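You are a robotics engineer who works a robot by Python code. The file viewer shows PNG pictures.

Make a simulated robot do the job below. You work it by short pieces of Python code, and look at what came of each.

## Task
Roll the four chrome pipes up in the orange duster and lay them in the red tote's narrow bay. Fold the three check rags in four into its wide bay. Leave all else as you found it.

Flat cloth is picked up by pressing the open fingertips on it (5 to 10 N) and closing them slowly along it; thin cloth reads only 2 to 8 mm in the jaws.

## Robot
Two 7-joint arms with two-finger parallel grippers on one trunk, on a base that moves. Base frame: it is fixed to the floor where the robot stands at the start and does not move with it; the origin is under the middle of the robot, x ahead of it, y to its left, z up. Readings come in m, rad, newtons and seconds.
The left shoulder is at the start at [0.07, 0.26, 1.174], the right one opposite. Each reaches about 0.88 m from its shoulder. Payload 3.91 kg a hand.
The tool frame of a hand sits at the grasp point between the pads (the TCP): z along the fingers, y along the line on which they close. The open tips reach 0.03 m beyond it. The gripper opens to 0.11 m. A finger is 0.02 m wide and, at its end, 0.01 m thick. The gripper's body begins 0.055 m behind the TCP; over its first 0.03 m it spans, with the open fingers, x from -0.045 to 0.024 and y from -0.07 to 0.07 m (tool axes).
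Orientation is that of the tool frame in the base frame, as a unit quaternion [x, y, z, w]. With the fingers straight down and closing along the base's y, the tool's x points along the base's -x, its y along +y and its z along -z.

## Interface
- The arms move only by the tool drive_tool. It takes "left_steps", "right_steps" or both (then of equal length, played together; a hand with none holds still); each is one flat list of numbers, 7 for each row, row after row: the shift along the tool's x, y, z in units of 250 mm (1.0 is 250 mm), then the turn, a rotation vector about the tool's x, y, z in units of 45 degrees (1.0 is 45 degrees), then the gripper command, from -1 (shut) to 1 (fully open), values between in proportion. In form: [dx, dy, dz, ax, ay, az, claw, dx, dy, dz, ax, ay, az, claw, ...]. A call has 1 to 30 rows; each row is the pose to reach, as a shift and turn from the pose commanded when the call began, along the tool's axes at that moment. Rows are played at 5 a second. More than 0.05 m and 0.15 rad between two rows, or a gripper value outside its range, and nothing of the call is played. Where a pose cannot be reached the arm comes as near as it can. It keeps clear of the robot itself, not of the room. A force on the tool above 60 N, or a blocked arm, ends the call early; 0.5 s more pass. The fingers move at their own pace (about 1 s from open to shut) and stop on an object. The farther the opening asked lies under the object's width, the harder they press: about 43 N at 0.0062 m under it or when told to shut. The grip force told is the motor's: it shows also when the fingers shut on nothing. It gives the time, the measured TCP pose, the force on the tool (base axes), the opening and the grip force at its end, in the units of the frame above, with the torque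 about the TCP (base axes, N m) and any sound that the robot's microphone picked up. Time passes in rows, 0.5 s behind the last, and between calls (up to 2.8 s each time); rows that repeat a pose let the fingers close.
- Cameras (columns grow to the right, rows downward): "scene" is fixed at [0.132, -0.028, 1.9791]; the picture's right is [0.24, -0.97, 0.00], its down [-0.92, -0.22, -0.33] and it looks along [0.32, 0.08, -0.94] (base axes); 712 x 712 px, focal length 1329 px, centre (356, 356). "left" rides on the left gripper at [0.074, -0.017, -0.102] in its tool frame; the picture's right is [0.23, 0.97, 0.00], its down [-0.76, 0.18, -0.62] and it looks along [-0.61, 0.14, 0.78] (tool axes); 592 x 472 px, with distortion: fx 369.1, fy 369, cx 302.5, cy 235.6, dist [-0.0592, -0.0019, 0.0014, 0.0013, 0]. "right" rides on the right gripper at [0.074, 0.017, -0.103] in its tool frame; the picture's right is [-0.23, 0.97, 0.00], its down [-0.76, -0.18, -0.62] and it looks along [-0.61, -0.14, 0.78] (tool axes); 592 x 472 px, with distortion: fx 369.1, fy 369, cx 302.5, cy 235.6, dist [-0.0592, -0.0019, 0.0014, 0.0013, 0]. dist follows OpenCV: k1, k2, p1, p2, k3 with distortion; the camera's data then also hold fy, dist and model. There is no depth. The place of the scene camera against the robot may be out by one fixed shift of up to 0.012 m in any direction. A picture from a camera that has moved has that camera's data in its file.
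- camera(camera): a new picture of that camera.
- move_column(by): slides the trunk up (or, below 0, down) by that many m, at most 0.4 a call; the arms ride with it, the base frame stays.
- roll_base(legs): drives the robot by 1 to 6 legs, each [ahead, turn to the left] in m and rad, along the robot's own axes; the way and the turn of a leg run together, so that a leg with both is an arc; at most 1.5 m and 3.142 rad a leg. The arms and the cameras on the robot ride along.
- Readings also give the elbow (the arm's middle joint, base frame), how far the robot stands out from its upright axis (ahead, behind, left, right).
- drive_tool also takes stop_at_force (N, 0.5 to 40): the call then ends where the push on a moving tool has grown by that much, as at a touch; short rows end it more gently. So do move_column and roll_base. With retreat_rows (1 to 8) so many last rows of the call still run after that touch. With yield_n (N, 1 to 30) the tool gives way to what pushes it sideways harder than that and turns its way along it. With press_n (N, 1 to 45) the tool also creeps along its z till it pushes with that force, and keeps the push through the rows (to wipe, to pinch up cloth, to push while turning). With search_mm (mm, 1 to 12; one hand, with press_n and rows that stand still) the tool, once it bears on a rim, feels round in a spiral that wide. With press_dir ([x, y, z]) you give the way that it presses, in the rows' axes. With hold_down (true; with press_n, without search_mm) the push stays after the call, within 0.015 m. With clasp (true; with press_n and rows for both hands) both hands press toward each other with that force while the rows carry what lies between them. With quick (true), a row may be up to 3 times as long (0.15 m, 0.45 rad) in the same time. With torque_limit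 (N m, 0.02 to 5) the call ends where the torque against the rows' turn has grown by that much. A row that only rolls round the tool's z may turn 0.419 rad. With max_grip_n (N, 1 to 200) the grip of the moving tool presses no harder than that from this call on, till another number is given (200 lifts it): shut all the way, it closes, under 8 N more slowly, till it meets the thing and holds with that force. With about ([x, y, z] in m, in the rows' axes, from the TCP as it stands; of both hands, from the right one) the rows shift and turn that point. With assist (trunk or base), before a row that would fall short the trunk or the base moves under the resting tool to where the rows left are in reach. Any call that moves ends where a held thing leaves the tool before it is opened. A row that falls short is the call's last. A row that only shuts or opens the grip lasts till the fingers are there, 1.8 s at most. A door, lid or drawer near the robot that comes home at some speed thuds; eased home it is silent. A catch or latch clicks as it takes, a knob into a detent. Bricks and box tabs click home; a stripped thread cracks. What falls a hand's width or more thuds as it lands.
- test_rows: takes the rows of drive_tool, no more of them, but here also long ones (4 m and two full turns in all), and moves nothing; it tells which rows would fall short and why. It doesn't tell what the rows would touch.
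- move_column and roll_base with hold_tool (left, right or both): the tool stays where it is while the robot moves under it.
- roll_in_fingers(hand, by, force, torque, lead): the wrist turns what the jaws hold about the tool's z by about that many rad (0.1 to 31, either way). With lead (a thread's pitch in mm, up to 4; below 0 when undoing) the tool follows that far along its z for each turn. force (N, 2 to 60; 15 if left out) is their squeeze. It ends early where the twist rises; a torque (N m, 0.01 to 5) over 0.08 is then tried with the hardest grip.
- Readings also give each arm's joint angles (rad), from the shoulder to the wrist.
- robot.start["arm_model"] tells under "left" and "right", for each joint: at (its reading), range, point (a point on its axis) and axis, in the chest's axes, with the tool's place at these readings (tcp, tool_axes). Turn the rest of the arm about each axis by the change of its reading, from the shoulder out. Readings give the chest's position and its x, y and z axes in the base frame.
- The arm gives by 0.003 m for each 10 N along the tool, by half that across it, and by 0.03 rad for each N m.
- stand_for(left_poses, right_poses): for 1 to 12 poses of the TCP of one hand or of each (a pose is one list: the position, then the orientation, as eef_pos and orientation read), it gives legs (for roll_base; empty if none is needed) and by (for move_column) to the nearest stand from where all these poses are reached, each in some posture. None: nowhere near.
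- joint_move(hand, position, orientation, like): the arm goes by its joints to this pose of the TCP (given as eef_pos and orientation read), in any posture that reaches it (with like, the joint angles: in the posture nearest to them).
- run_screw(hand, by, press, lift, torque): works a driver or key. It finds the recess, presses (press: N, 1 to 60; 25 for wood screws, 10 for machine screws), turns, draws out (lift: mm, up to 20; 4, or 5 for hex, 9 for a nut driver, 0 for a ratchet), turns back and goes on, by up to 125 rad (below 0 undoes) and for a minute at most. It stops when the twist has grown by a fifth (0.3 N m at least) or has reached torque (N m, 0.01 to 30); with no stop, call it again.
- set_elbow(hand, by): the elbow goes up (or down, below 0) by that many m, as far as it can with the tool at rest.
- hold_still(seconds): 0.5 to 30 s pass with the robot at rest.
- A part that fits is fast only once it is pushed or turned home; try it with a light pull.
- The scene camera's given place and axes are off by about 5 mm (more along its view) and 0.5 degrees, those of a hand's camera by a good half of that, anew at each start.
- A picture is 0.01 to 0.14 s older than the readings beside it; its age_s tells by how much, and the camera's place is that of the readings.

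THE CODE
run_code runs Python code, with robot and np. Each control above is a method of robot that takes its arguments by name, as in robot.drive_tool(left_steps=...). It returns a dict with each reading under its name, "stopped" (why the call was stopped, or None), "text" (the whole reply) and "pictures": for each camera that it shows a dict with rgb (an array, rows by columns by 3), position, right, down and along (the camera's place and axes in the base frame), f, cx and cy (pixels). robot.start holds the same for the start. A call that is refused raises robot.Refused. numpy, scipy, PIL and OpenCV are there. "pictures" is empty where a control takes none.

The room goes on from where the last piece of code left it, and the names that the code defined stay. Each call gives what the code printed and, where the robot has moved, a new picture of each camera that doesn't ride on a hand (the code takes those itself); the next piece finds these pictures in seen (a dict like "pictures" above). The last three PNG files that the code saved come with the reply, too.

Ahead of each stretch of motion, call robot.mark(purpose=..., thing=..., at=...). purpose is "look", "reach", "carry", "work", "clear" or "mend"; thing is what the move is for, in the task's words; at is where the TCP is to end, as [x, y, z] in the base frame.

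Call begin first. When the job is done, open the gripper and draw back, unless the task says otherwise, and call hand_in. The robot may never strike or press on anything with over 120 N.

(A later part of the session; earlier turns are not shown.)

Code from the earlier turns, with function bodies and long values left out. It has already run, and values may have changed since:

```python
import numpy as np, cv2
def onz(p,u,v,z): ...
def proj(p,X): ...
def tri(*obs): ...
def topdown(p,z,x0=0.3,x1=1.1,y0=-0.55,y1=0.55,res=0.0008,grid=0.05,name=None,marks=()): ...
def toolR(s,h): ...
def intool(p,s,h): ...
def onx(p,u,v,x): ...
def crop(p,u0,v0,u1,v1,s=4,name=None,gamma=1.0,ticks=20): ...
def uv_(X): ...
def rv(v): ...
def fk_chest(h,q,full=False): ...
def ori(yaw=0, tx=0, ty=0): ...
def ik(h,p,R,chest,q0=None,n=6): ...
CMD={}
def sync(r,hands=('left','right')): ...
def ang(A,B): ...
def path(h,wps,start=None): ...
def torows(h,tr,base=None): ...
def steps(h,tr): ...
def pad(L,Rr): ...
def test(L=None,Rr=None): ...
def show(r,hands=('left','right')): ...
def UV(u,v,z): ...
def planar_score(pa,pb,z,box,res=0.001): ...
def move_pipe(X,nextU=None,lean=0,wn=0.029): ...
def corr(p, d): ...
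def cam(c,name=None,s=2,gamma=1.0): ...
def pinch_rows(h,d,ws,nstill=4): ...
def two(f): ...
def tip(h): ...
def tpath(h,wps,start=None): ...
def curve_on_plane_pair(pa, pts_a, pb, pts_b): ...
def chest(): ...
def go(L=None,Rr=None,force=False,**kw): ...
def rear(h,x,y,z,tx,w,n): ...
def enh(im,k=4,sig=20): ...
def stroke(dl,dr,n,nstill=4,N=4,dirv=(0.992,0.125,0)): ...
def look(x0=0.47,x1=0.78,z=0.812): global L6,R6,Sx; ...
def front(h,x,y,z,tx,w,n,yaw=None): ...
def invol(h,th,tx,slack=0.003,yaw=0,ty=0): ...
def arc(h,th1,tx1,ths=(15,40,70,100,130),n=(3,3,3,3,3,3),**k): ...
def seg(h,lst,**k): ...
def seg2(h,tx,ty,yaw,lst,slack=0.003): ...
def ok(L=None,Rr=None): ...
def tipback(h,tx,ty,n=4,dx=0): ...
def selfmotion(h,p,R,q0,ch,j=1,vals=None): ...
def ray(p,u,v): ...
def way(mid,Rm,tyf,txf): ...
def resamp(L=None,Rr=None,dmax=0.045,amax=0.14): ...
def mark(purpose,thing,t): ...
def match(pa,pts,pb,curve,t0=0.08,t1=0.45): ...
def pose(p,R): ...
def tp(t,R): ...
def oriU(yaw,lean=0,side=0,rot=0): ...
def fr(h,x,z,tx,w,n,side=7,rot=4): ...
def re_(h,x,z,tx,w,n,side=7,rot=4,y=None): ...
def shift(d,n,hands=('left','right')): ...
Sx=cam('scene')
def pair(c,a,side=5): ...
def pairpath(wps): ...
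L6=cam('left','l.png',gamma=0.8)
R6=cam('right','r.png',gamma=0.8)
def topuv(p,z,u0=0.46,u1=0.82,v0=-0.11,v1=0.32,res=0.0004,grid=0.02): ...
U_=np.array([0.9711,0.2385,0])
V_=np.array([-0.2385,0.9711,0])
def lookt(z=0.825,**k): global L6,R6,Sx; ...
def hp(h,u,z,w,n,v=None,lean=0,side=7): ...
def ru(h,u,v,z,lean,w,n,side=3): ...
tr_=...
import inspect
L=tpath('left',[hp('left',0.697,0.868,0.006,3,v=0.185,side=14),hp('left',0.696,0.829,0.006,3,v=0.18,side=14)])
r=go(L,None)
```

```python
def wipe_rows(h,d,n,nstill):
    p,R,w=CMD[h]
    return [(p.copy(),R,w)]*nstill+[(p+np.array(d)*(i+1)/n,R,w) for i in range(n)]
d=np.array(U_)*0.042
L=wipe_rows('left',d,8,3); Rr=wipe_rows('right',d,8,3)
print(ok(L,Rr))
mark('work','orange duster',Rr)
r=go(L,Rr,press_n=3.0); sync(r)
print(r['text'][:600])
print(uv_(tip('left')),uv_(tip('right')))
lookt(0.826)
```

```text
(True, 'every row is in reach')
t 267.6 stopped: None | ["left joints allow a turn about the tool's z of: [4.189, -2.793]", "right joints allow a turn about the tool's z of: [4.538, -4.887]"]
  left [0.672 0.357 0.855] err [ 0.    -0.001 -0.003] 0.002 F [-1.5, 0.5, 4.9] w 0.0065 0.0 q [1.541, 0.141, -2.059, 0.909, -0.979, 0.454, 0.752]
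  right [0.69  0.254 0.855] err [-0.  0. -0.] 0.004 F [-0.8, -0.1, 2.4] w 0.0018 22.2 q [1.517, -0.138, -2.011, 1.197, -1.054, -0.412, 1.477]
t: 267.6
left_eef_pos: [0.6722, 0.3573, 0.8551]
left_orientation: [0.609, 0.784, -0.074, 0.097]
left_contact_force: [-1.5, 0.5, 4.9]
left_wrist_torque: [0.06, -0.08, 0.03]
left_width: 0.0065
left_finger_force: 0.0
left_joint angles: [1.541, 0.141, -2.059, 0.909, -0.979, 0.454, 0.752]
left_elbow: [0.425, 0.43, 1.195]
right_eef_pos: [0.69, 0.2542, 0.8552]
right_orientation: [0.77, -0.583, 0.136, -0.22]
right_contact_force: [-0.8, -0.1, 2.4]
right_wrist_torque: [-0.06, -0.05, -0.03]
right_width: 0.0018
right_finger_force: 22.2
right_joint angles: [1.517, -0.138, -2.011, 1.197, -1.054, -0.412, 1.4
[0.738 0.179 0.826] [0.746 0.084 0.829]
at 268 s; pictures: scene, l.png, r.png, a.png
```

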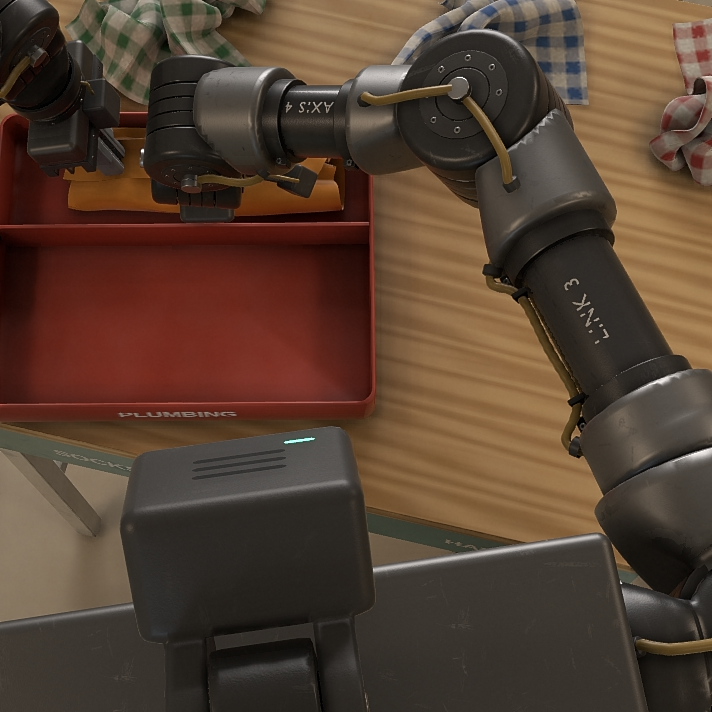

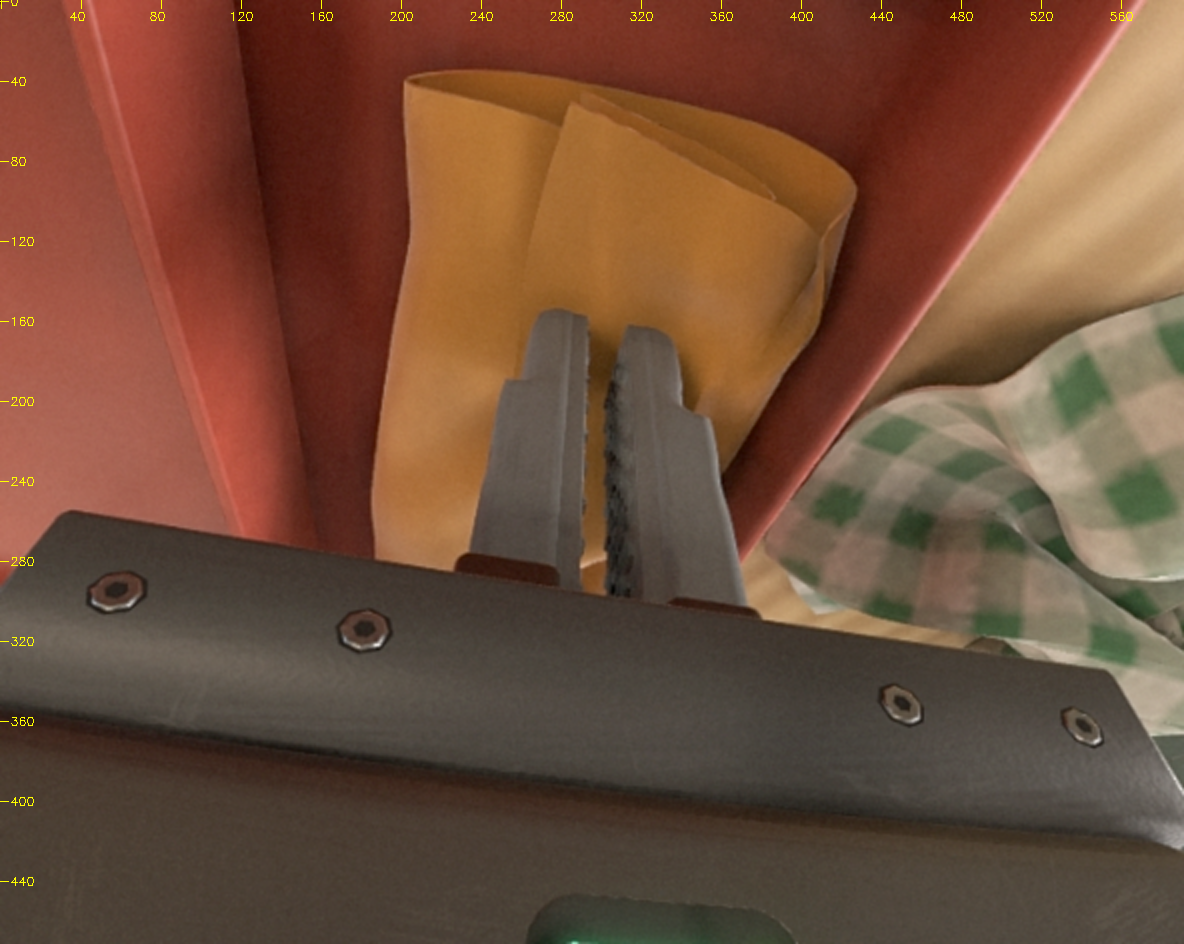

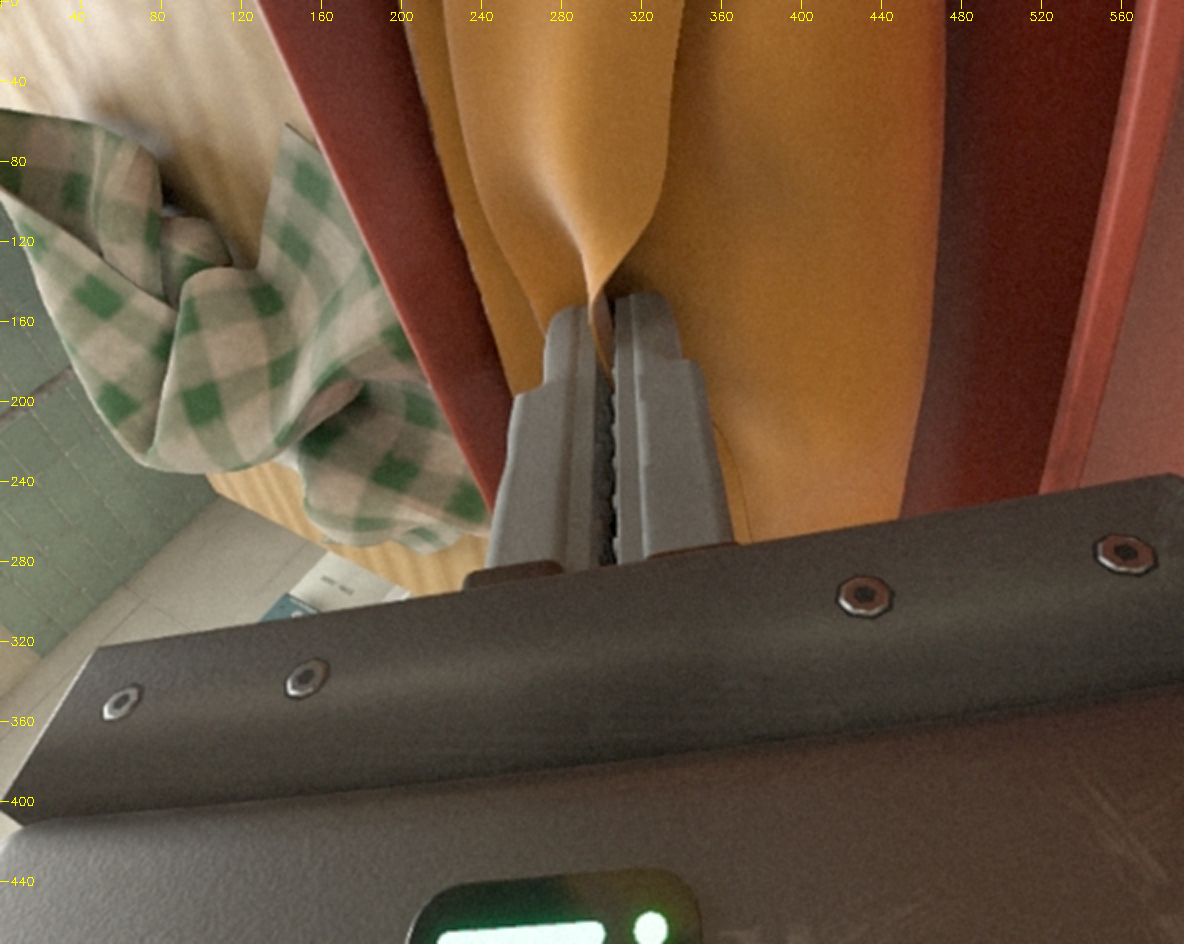

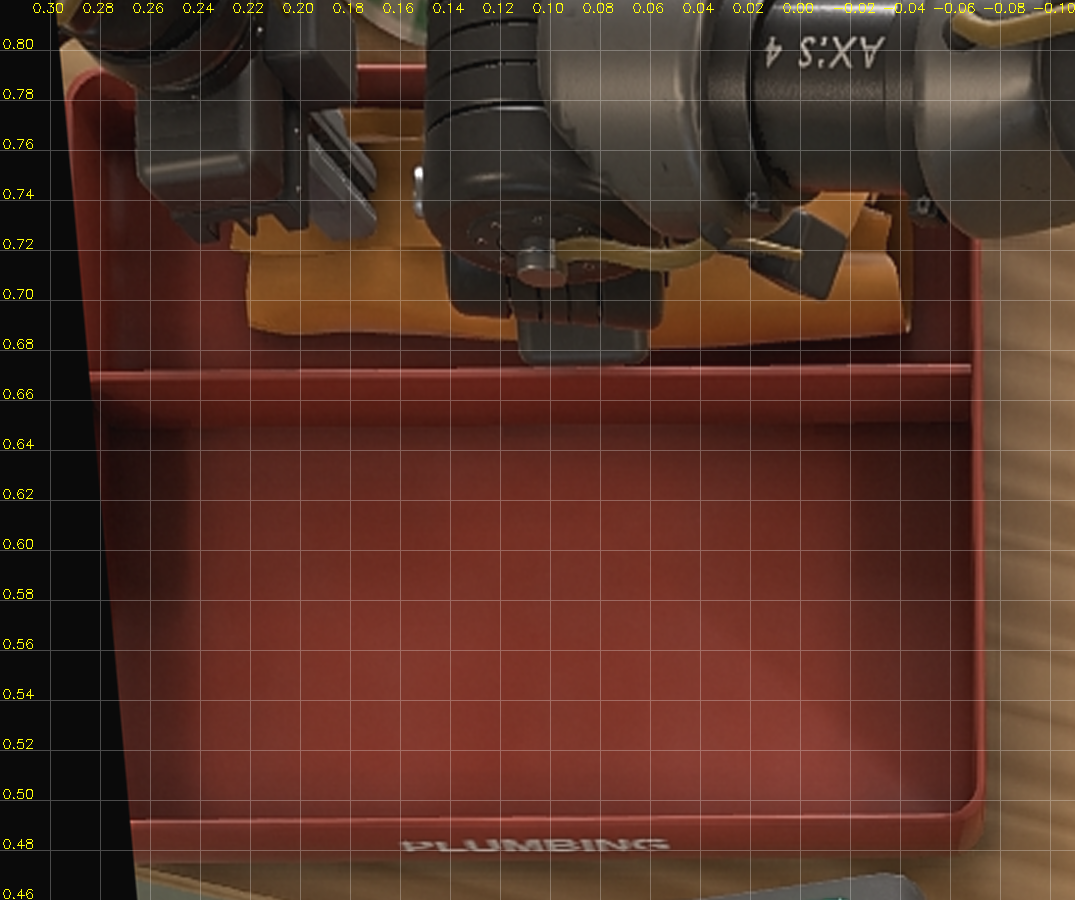

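```python
L=tpath('left',[hp('left',0.735,0.86,0.012,2,v=0.187,side=14),hp('left',0.715,0.905,0.03,4,v=0.2,side=14)])
Rr=tpath('right',[hp('right',0.742,0.85,0,2,v=0.085,lean=30,side=3),hp('right',0.70,0.866,0,4,v=0.086,lean=30,side=3)])
print(Rr[0][1]-CMD['right'][1], ok(L,Rr))
mark('work','orange duster',Rr)
r=go(L,Rr)
lookt(0.826)
```

```text
[[-0.006 -0.001  0.003]
 [-0.002  0.005 -0.004]
 [ 0.001 -0.001  0.001]] (True, 'every row is in reach')
t 270.0 stopped: None | ["left joints allow a turn about the tool's z of: [4.189, -2.269]", "right joints allow a turn about the tool's z of: [1.396, -2.967]"]
  left [0.645 0.371 0.932] err [ 0.    -0.    -0.002] 0.004 F [-0.5, -0.3, -0.3] w 0.0304 0.0 q [1.681, 0.29, -1.96, 1.185, -1.093, 0.398, 0.826]
  right [0.647 0.245 0.891] err [ 0.002  0.    -0.001] 0.002 F [-0.3, 0.3, 0.1] w 0.0018 21.7 q [1.574, -0.131, -1.929, 1.41, -1.227, -0.466, 1.681]
at 270 s; pictures: scene, l.png, r.png, a.png
```

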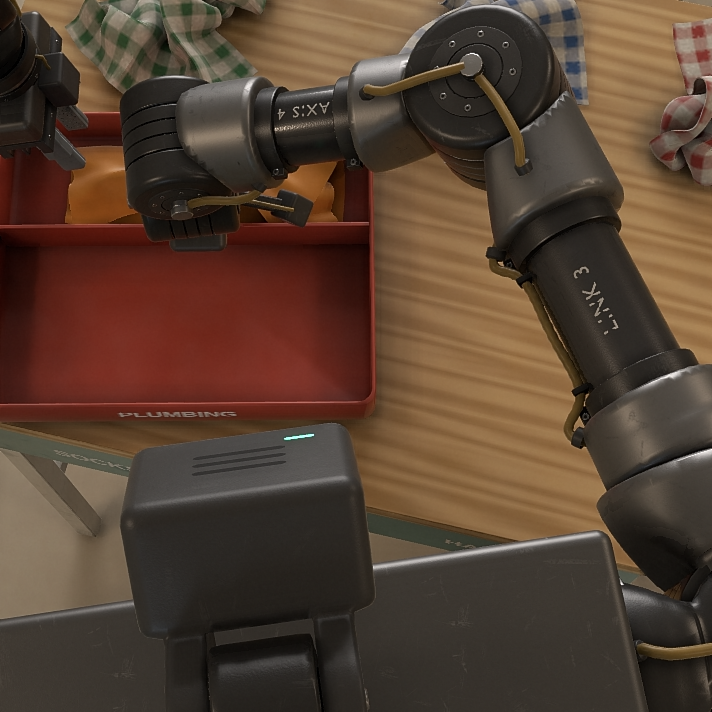

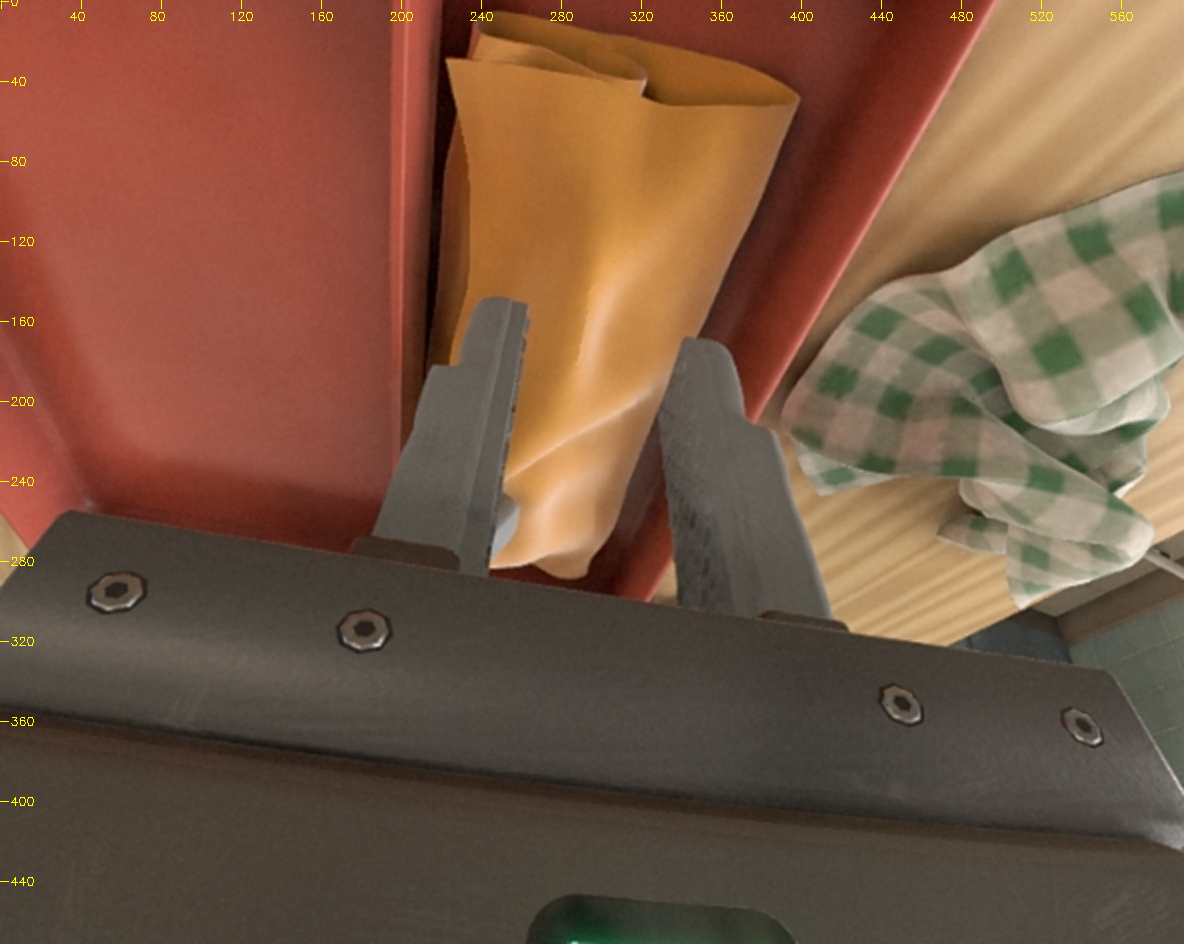

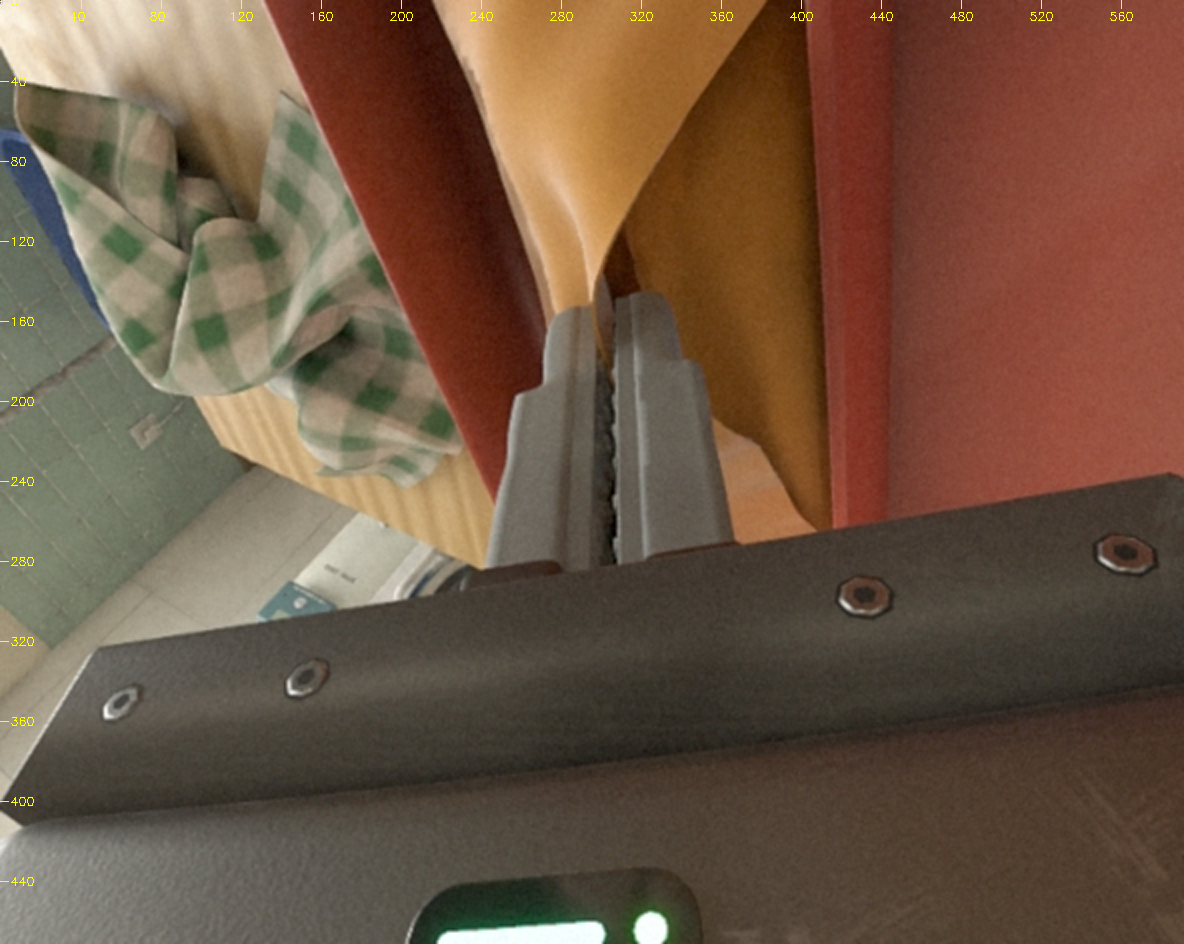

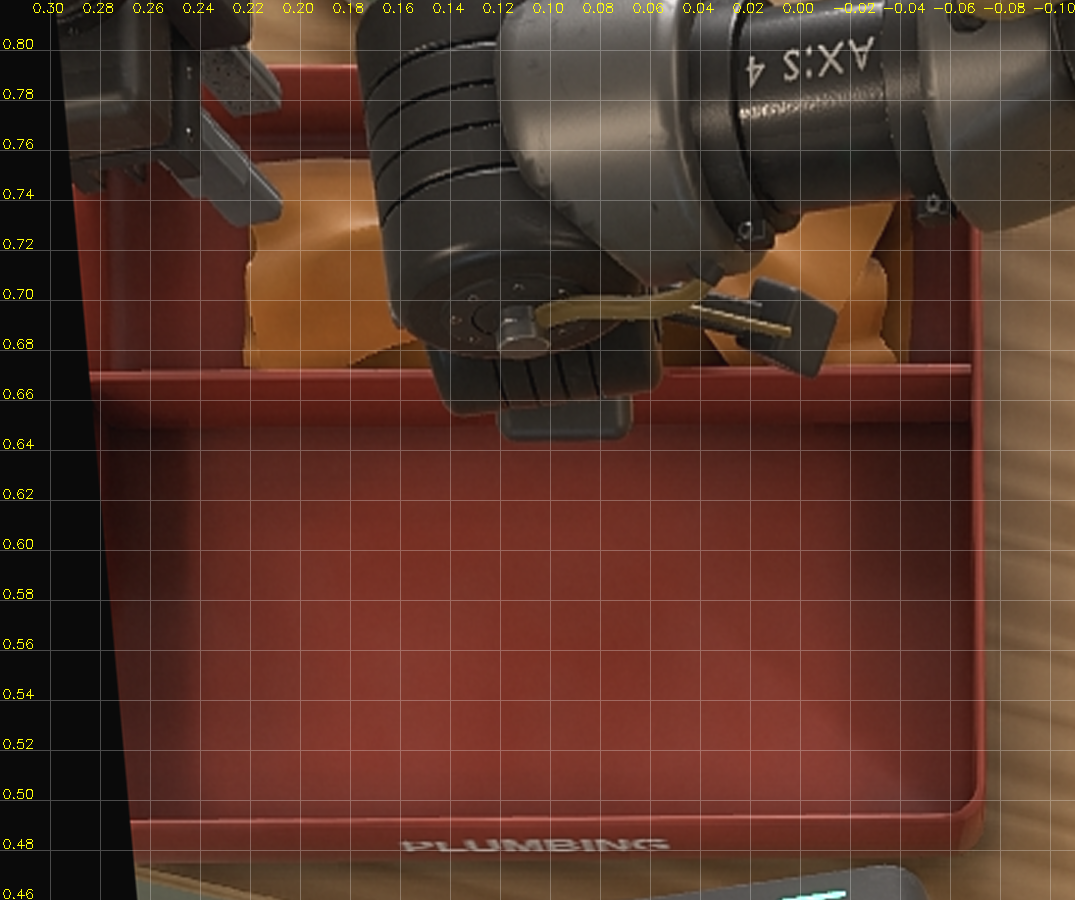

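```python
from PIL import Image
im=L6['rgb'][0:150,190:420].astype(float)
im=np.clip((im/255)**0.7*255,0,255).astype(np.uint8)
Image.fromarray(im).resize((230*5,150*5),Image.BICUBIC).save('b.png')
def onv(p,px,v):
    o=np.array(p['position']); d=ray(p,*px) if ray.__code__.co_argcount==3 else ray(p,px)
    d=np.array(d[1]) if isinstance(d,tuple) else np.array(d)
    t=(v-o@np.array(V_))/(d@np.array(V_)); return uv_(o+t*d)
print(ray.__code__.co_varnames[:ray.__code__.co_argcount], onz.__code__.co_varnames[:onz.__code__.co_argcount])
```

```text
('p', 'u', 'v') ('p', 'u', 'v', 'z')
at 270 s; pictures: b.png
```

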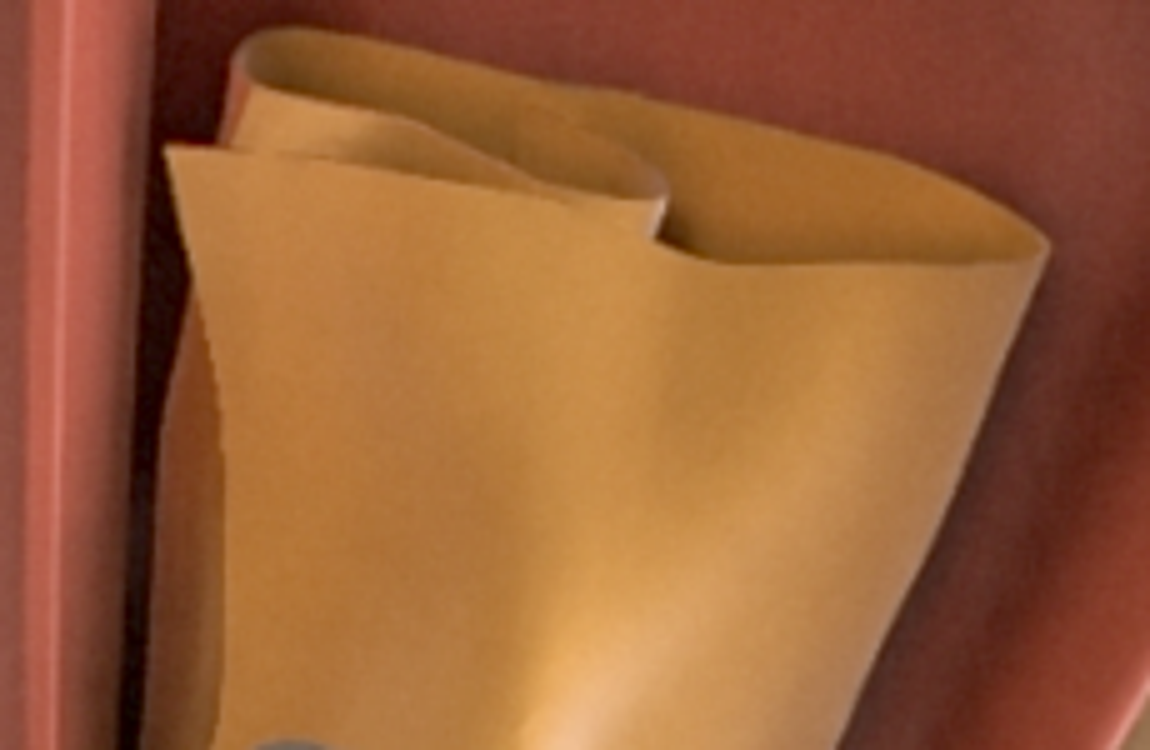

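```python
for nm,px,z in [('rear margin',(236,13),0.812),('rear .17',(222,82),0.813),('rear',(219,145),0.813),('rear2',(213,180),0.813),('flapfront',(323,40),0.812),('front margin',(399,49),0.815),('front',(366,130),0.818),('front',(350,168),0.818),('front',(320,225),0.818),('tailcorner',(223,29),0.835),('ridge',(305,140),0.825),('ridge',(291,185),0.828),('div top',(197,100),0.85),('div top far',(205,100),0.85)]:
    print(nm,uv_(onz(L6,*px,z)))
Image.fromarray(enh(R6['rgb'][0:290,200:460]) if False else np.clip((R6['rgb'][0:290,200:460]/255.)**0.55*255,0,255).astype(np.uint8)).resize((260*4,290*4),Image.BICUBIC).save('b.png')
```

```text
rear margin [0.672 0.221 0.812]
rear .17 [0.668 0.181 0.813]
rear [0.669 0.133 0.813]
rear2 [0.667 0.098 0.813]
flapfront [0.719 0.219 0.812]
front margin [0.759 0.226 0.815]
front [0.76  0.174 0.818]
front [0.761 0.141 0.818]
front [0.757 0.075 0.818]
tailcorner [0.669 0.222 0.835]
ridge [0.724 0.161 0.825]
ridge [0.723 0.123 0.828]
div top [0.661 0.19  0.85 ]
div top far [0.665 0.191 0.85 ]
at 270 s; pictures: b.png
```

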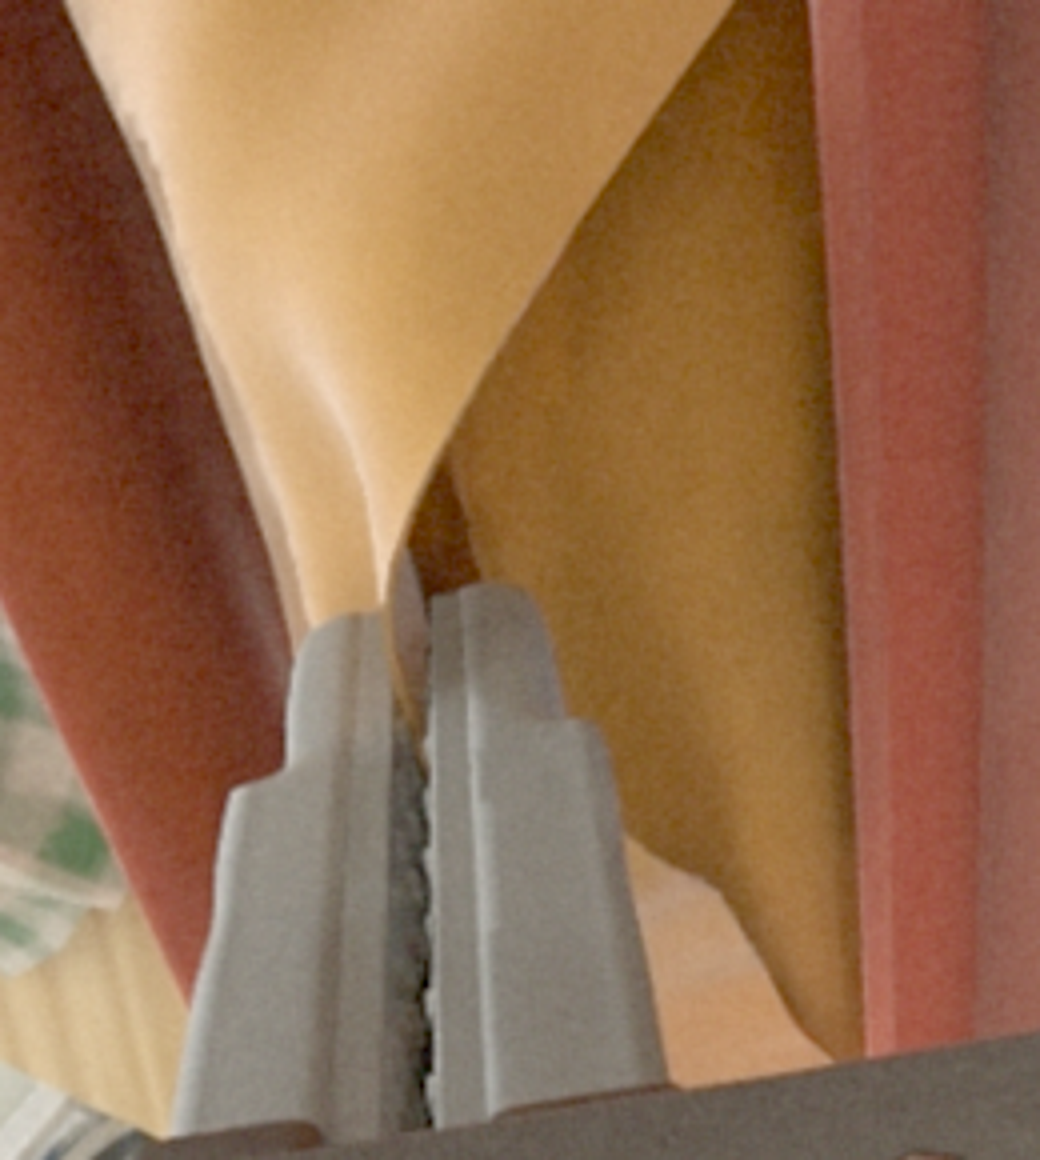

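```python
for nm,px in [('flap front',(312,114)),('flap front',(320,142)),('front sil',(217,2)),('front sil',(238,50)),('front sil',(257,110)),('front sil',(274,162))]:
    print(nm,[uv_(onz(R6,*px,z)).round(3) for z in (0.814,0.823,0.835)])
print(uv_(np.array(R6['position'])),uv_(np.array(L6['position'])))
a=R6['rgb'][0:270,290:420].astype(float)
a=np.clip((a-20)/(150-20),0,1)**0.8*255
Image.fromarray(a.astype(np.uint8)).resize((130*4,270*4),Image.BICUBIC).save('b.png')
Image.fromarray(np.clip((Sx['rgb'][140:240,240:380]/255.)**0.7*255,0,255).astype(np.uint8)).resize((140*7,100*7),Image.BICUBIC).save('c.png')
```

```text
flap front [array([0.727, 0.088, 0.814]), array([0.722, 0.083, 0.823]), array([0.714, 0.077, 0.835])]
flap front [array([0.726, 0.104, 0.814]), array([0.72 , 0.098, 0.823]), array([0.713, 0.091, 0.835])]
front sil [array([0.767, 0.029, 0.814]), array([0.759, 0.028, 0.823]), array([0.748, 0.026, 0.835])]
front sil [array([0.763, 0.052, 0.814]), array([0.755, 0.05 , 0.823]), array([0.745, 0.046, 0.835])]
front sil [array([0.763, 0.086, 0.814]), array([0.755, 0.081, 0.823]), array([0.745, 0.075, 0.835])]
front sil [array([0.763, 0.121, 0.814]), array([0.755, 0.114, 0.823]), array([0.744, 0.105, 0.835])]
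[0.626 0.007 0.969] [0.697 0.305 1.014]
at 270 s; pictures: b.png, c.png
```

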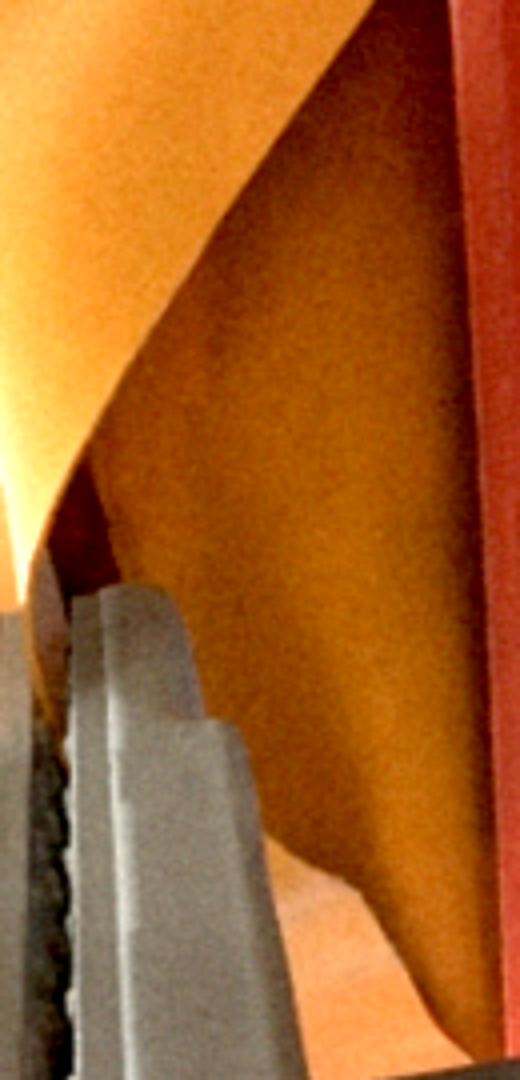

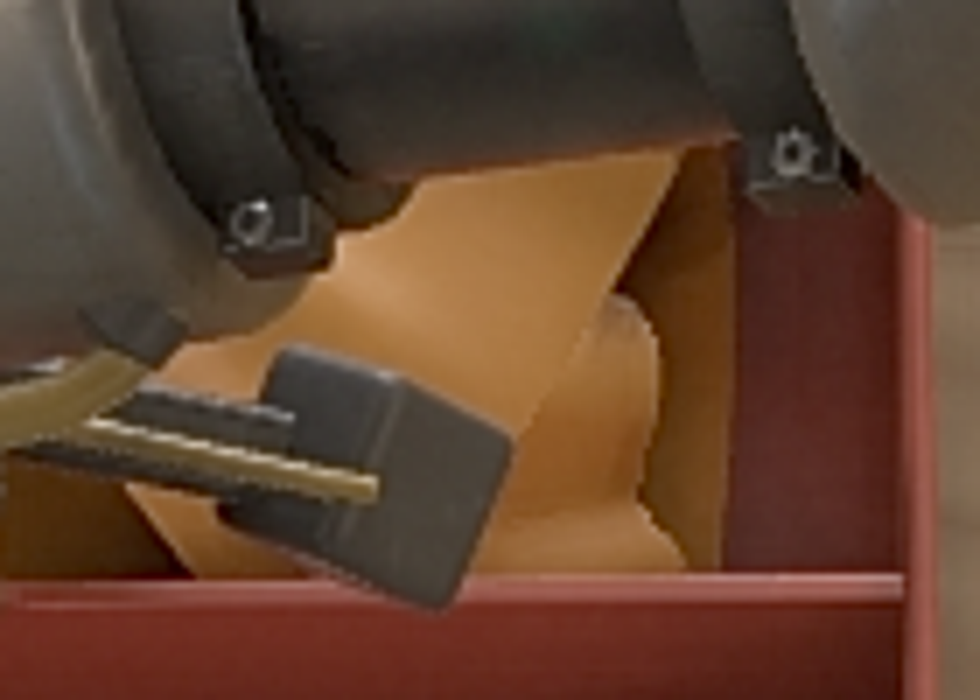

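```python
Rr=tpath('right',[hp('right',0.673,0.8655,0,6,v=0.09,lean=30,side=3)])
mark('work','orange duster',Rr)
r=go(None,Rr)
lookt(0.826)
```

```text
t 271.8 stopped: None | ["right joints allow a turn about the tool's z of: [1.222, -5.061]"]
  right [0.619 0.243 0.89 ] err [ 0.001 -0.    -0.002] 0.002 F [-0.2, 0.0, -0.2] w 0.0018 21.7 q [1.574, -0.157, -1.934, 1.482, -1.272, -0.487, 1.791]
at 272 s; pictures: scene, l.png, r.png, a.png
```

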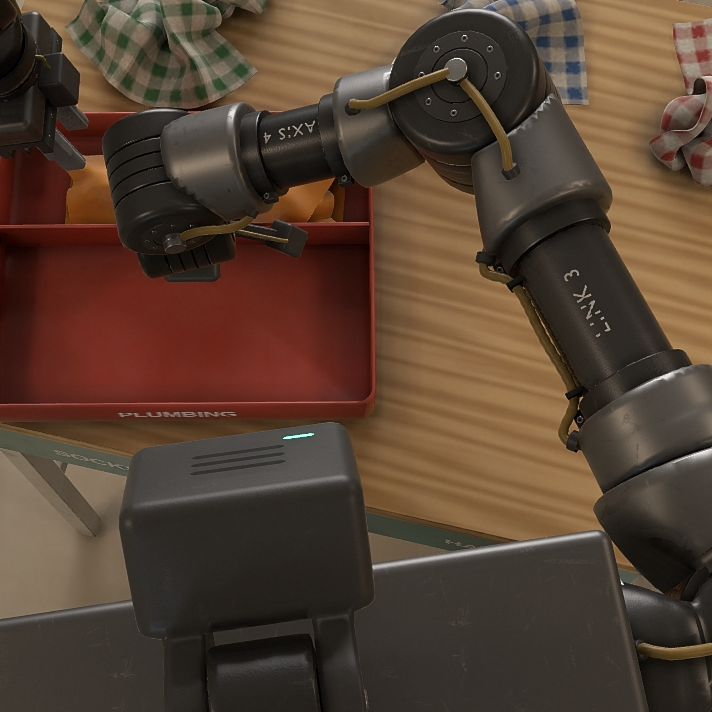

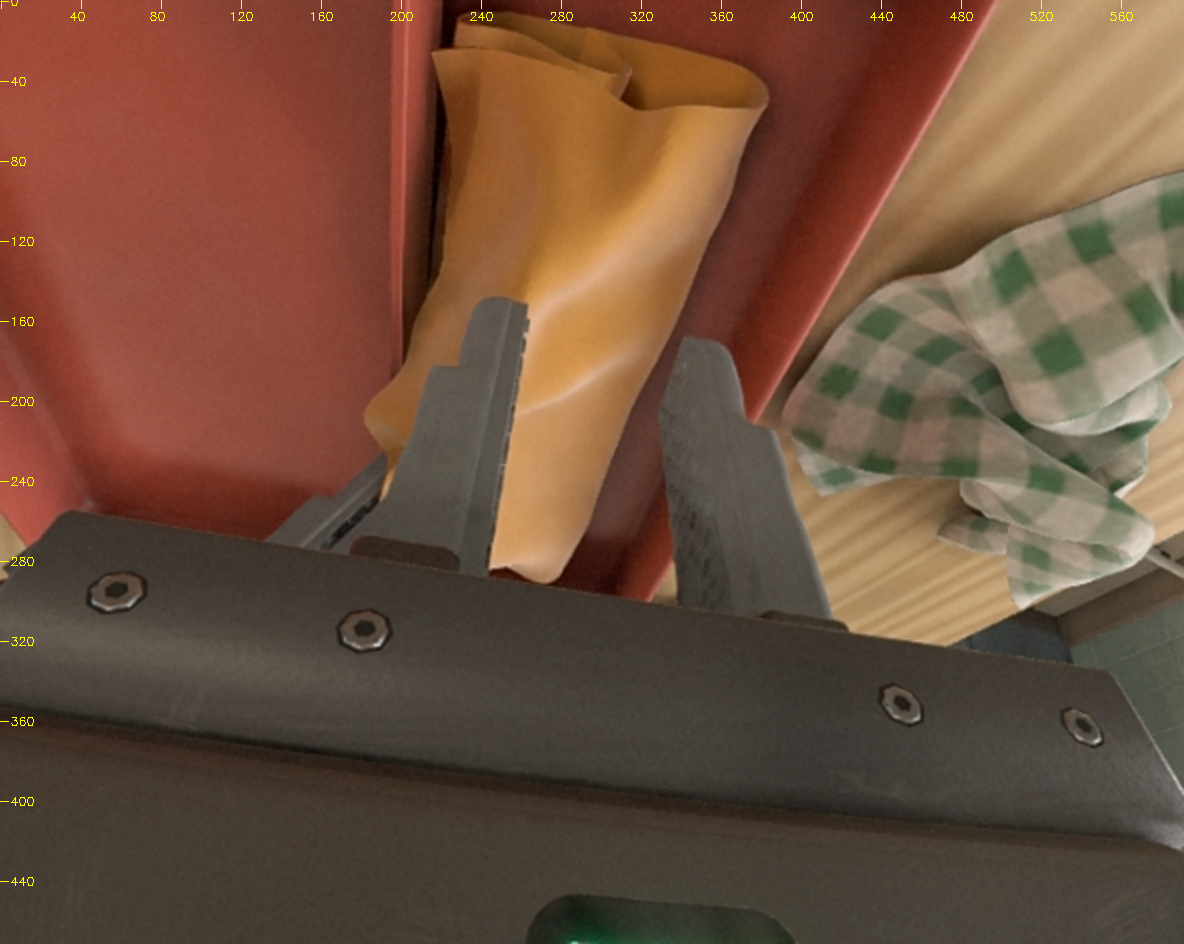

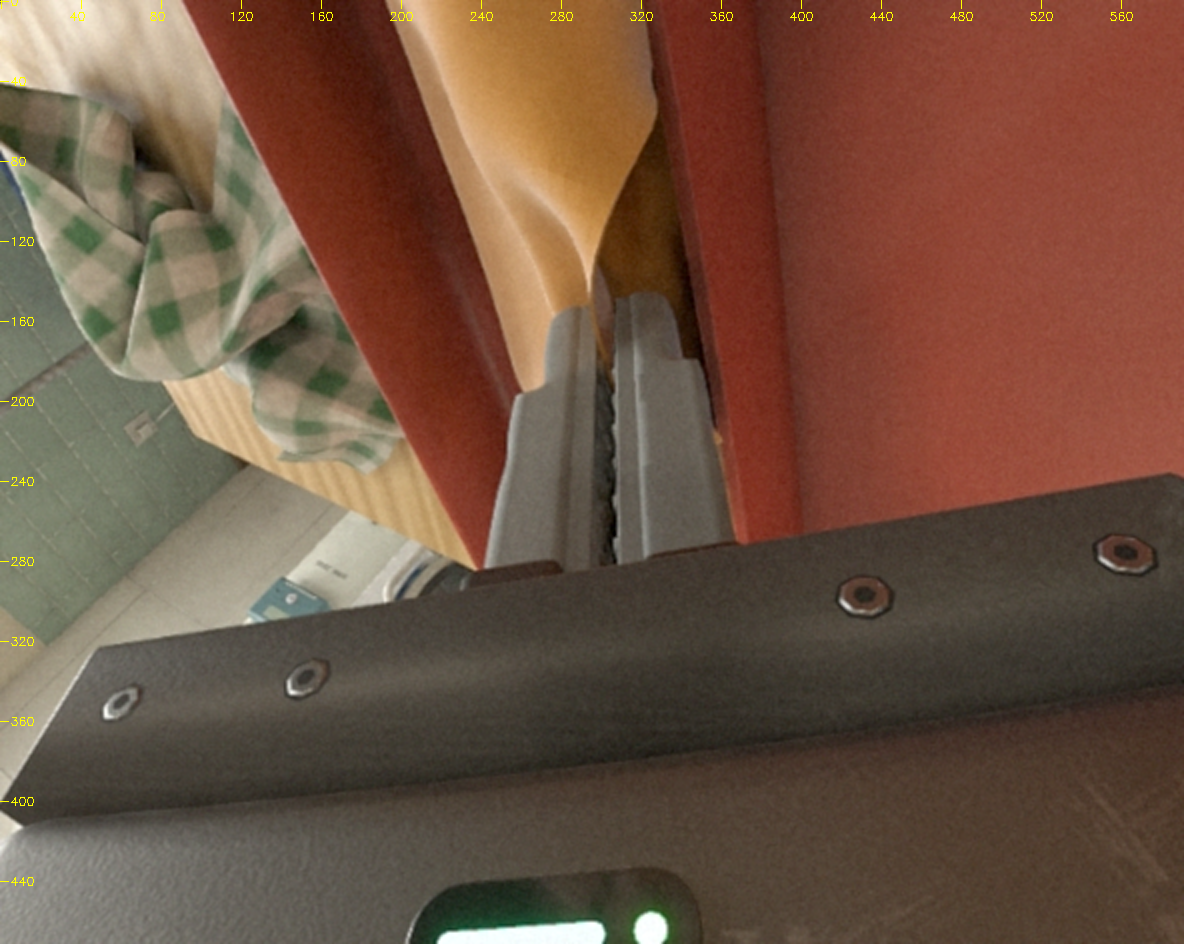

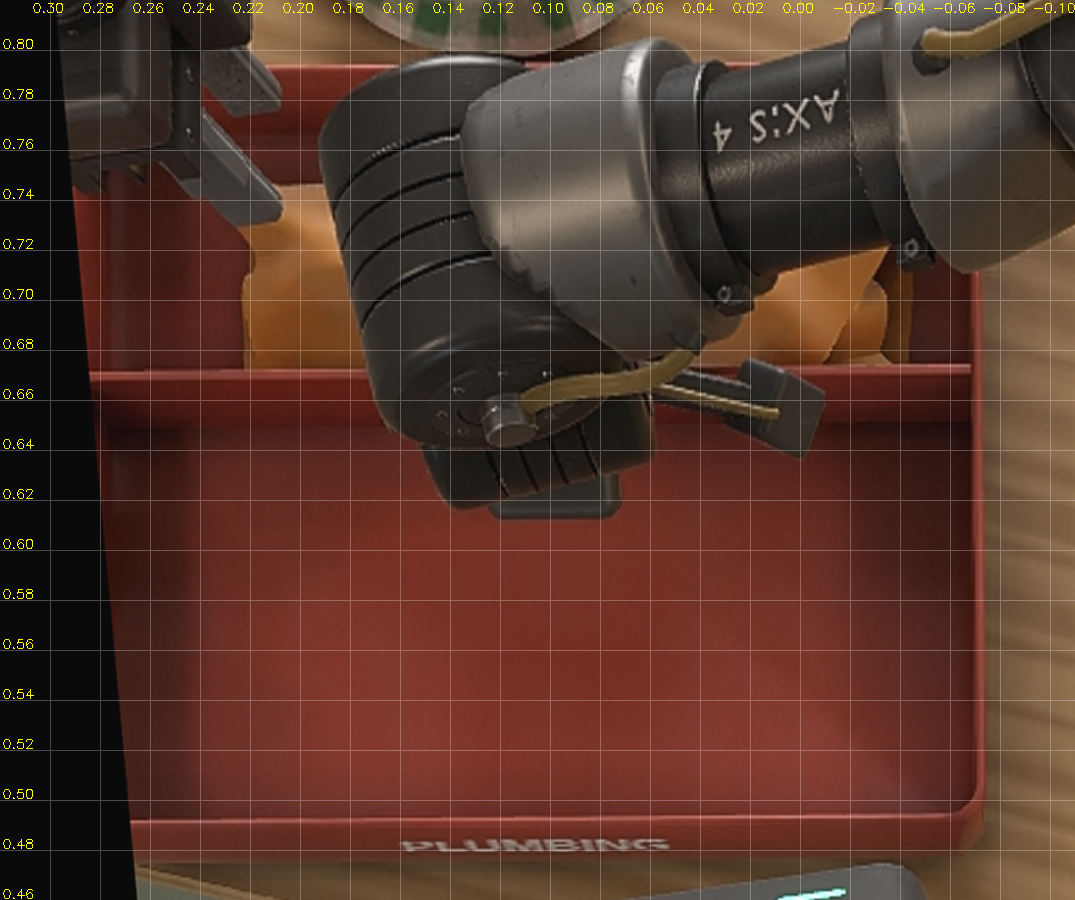

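```python
Rr=tpath('right',[ru('right',0.673,0.09,0.8655,30,0.02,2),ru('right',0.664,0.088,0.895,24,0.02,2),hp('right',0.695,0.895,0.008,3,v=0.05,lean=6,side=7),hp('right',0.70,0.858,0.006,2,v=0.042,side=7),hp('right',0.70,0.829,0.006,3,v=0.042,side=7)])
L=tpath('left',[hp('left',0.715,0.905,0.03,4,v=0.2,side=14),hp('left',0.703,0.888,0.008,3,v=0.178,side=11),hp('left',0.70,0.858,0.006,2,v=0.168,side=10),hp('left',0.70,0.829,0.006,3,v=0.168,side=10)])
print(len(L),len(Rr),ok(L,Rr))
mark('reach','orange duster',Rr)
r=go(L,Rr)
lookt(0.826)
```

```text
12 12 (True, 'every row is in reach')
t 275.2 stopped: None | ["left joints allow a turn about the tool's z of: [4.189, -2.269]", "right joints allow a turn about the tool's z of: [1.92, -4.712]"]
  left [0.639 0.335 0.856] err [ 0.001  0.    -0.003] 0.007 F [-0.5, -0.1, 0.0] w 0.0059 0.1 q [1.564, 0.197, -2.009, 1.168, -1.025, 0.278, 0.894]
  right [0.671 0.204 0.857] err [ 0.001 -0.    -0.002] 0.003 F [-0.2, -0.1, 0.4] w 0.0059 0.1 q [1.524, -0.005, -1.911, 1.108, -1.126, 0.143, 1.3]
at 275 s; pictures: scene, l.png, r.png, a.png
```

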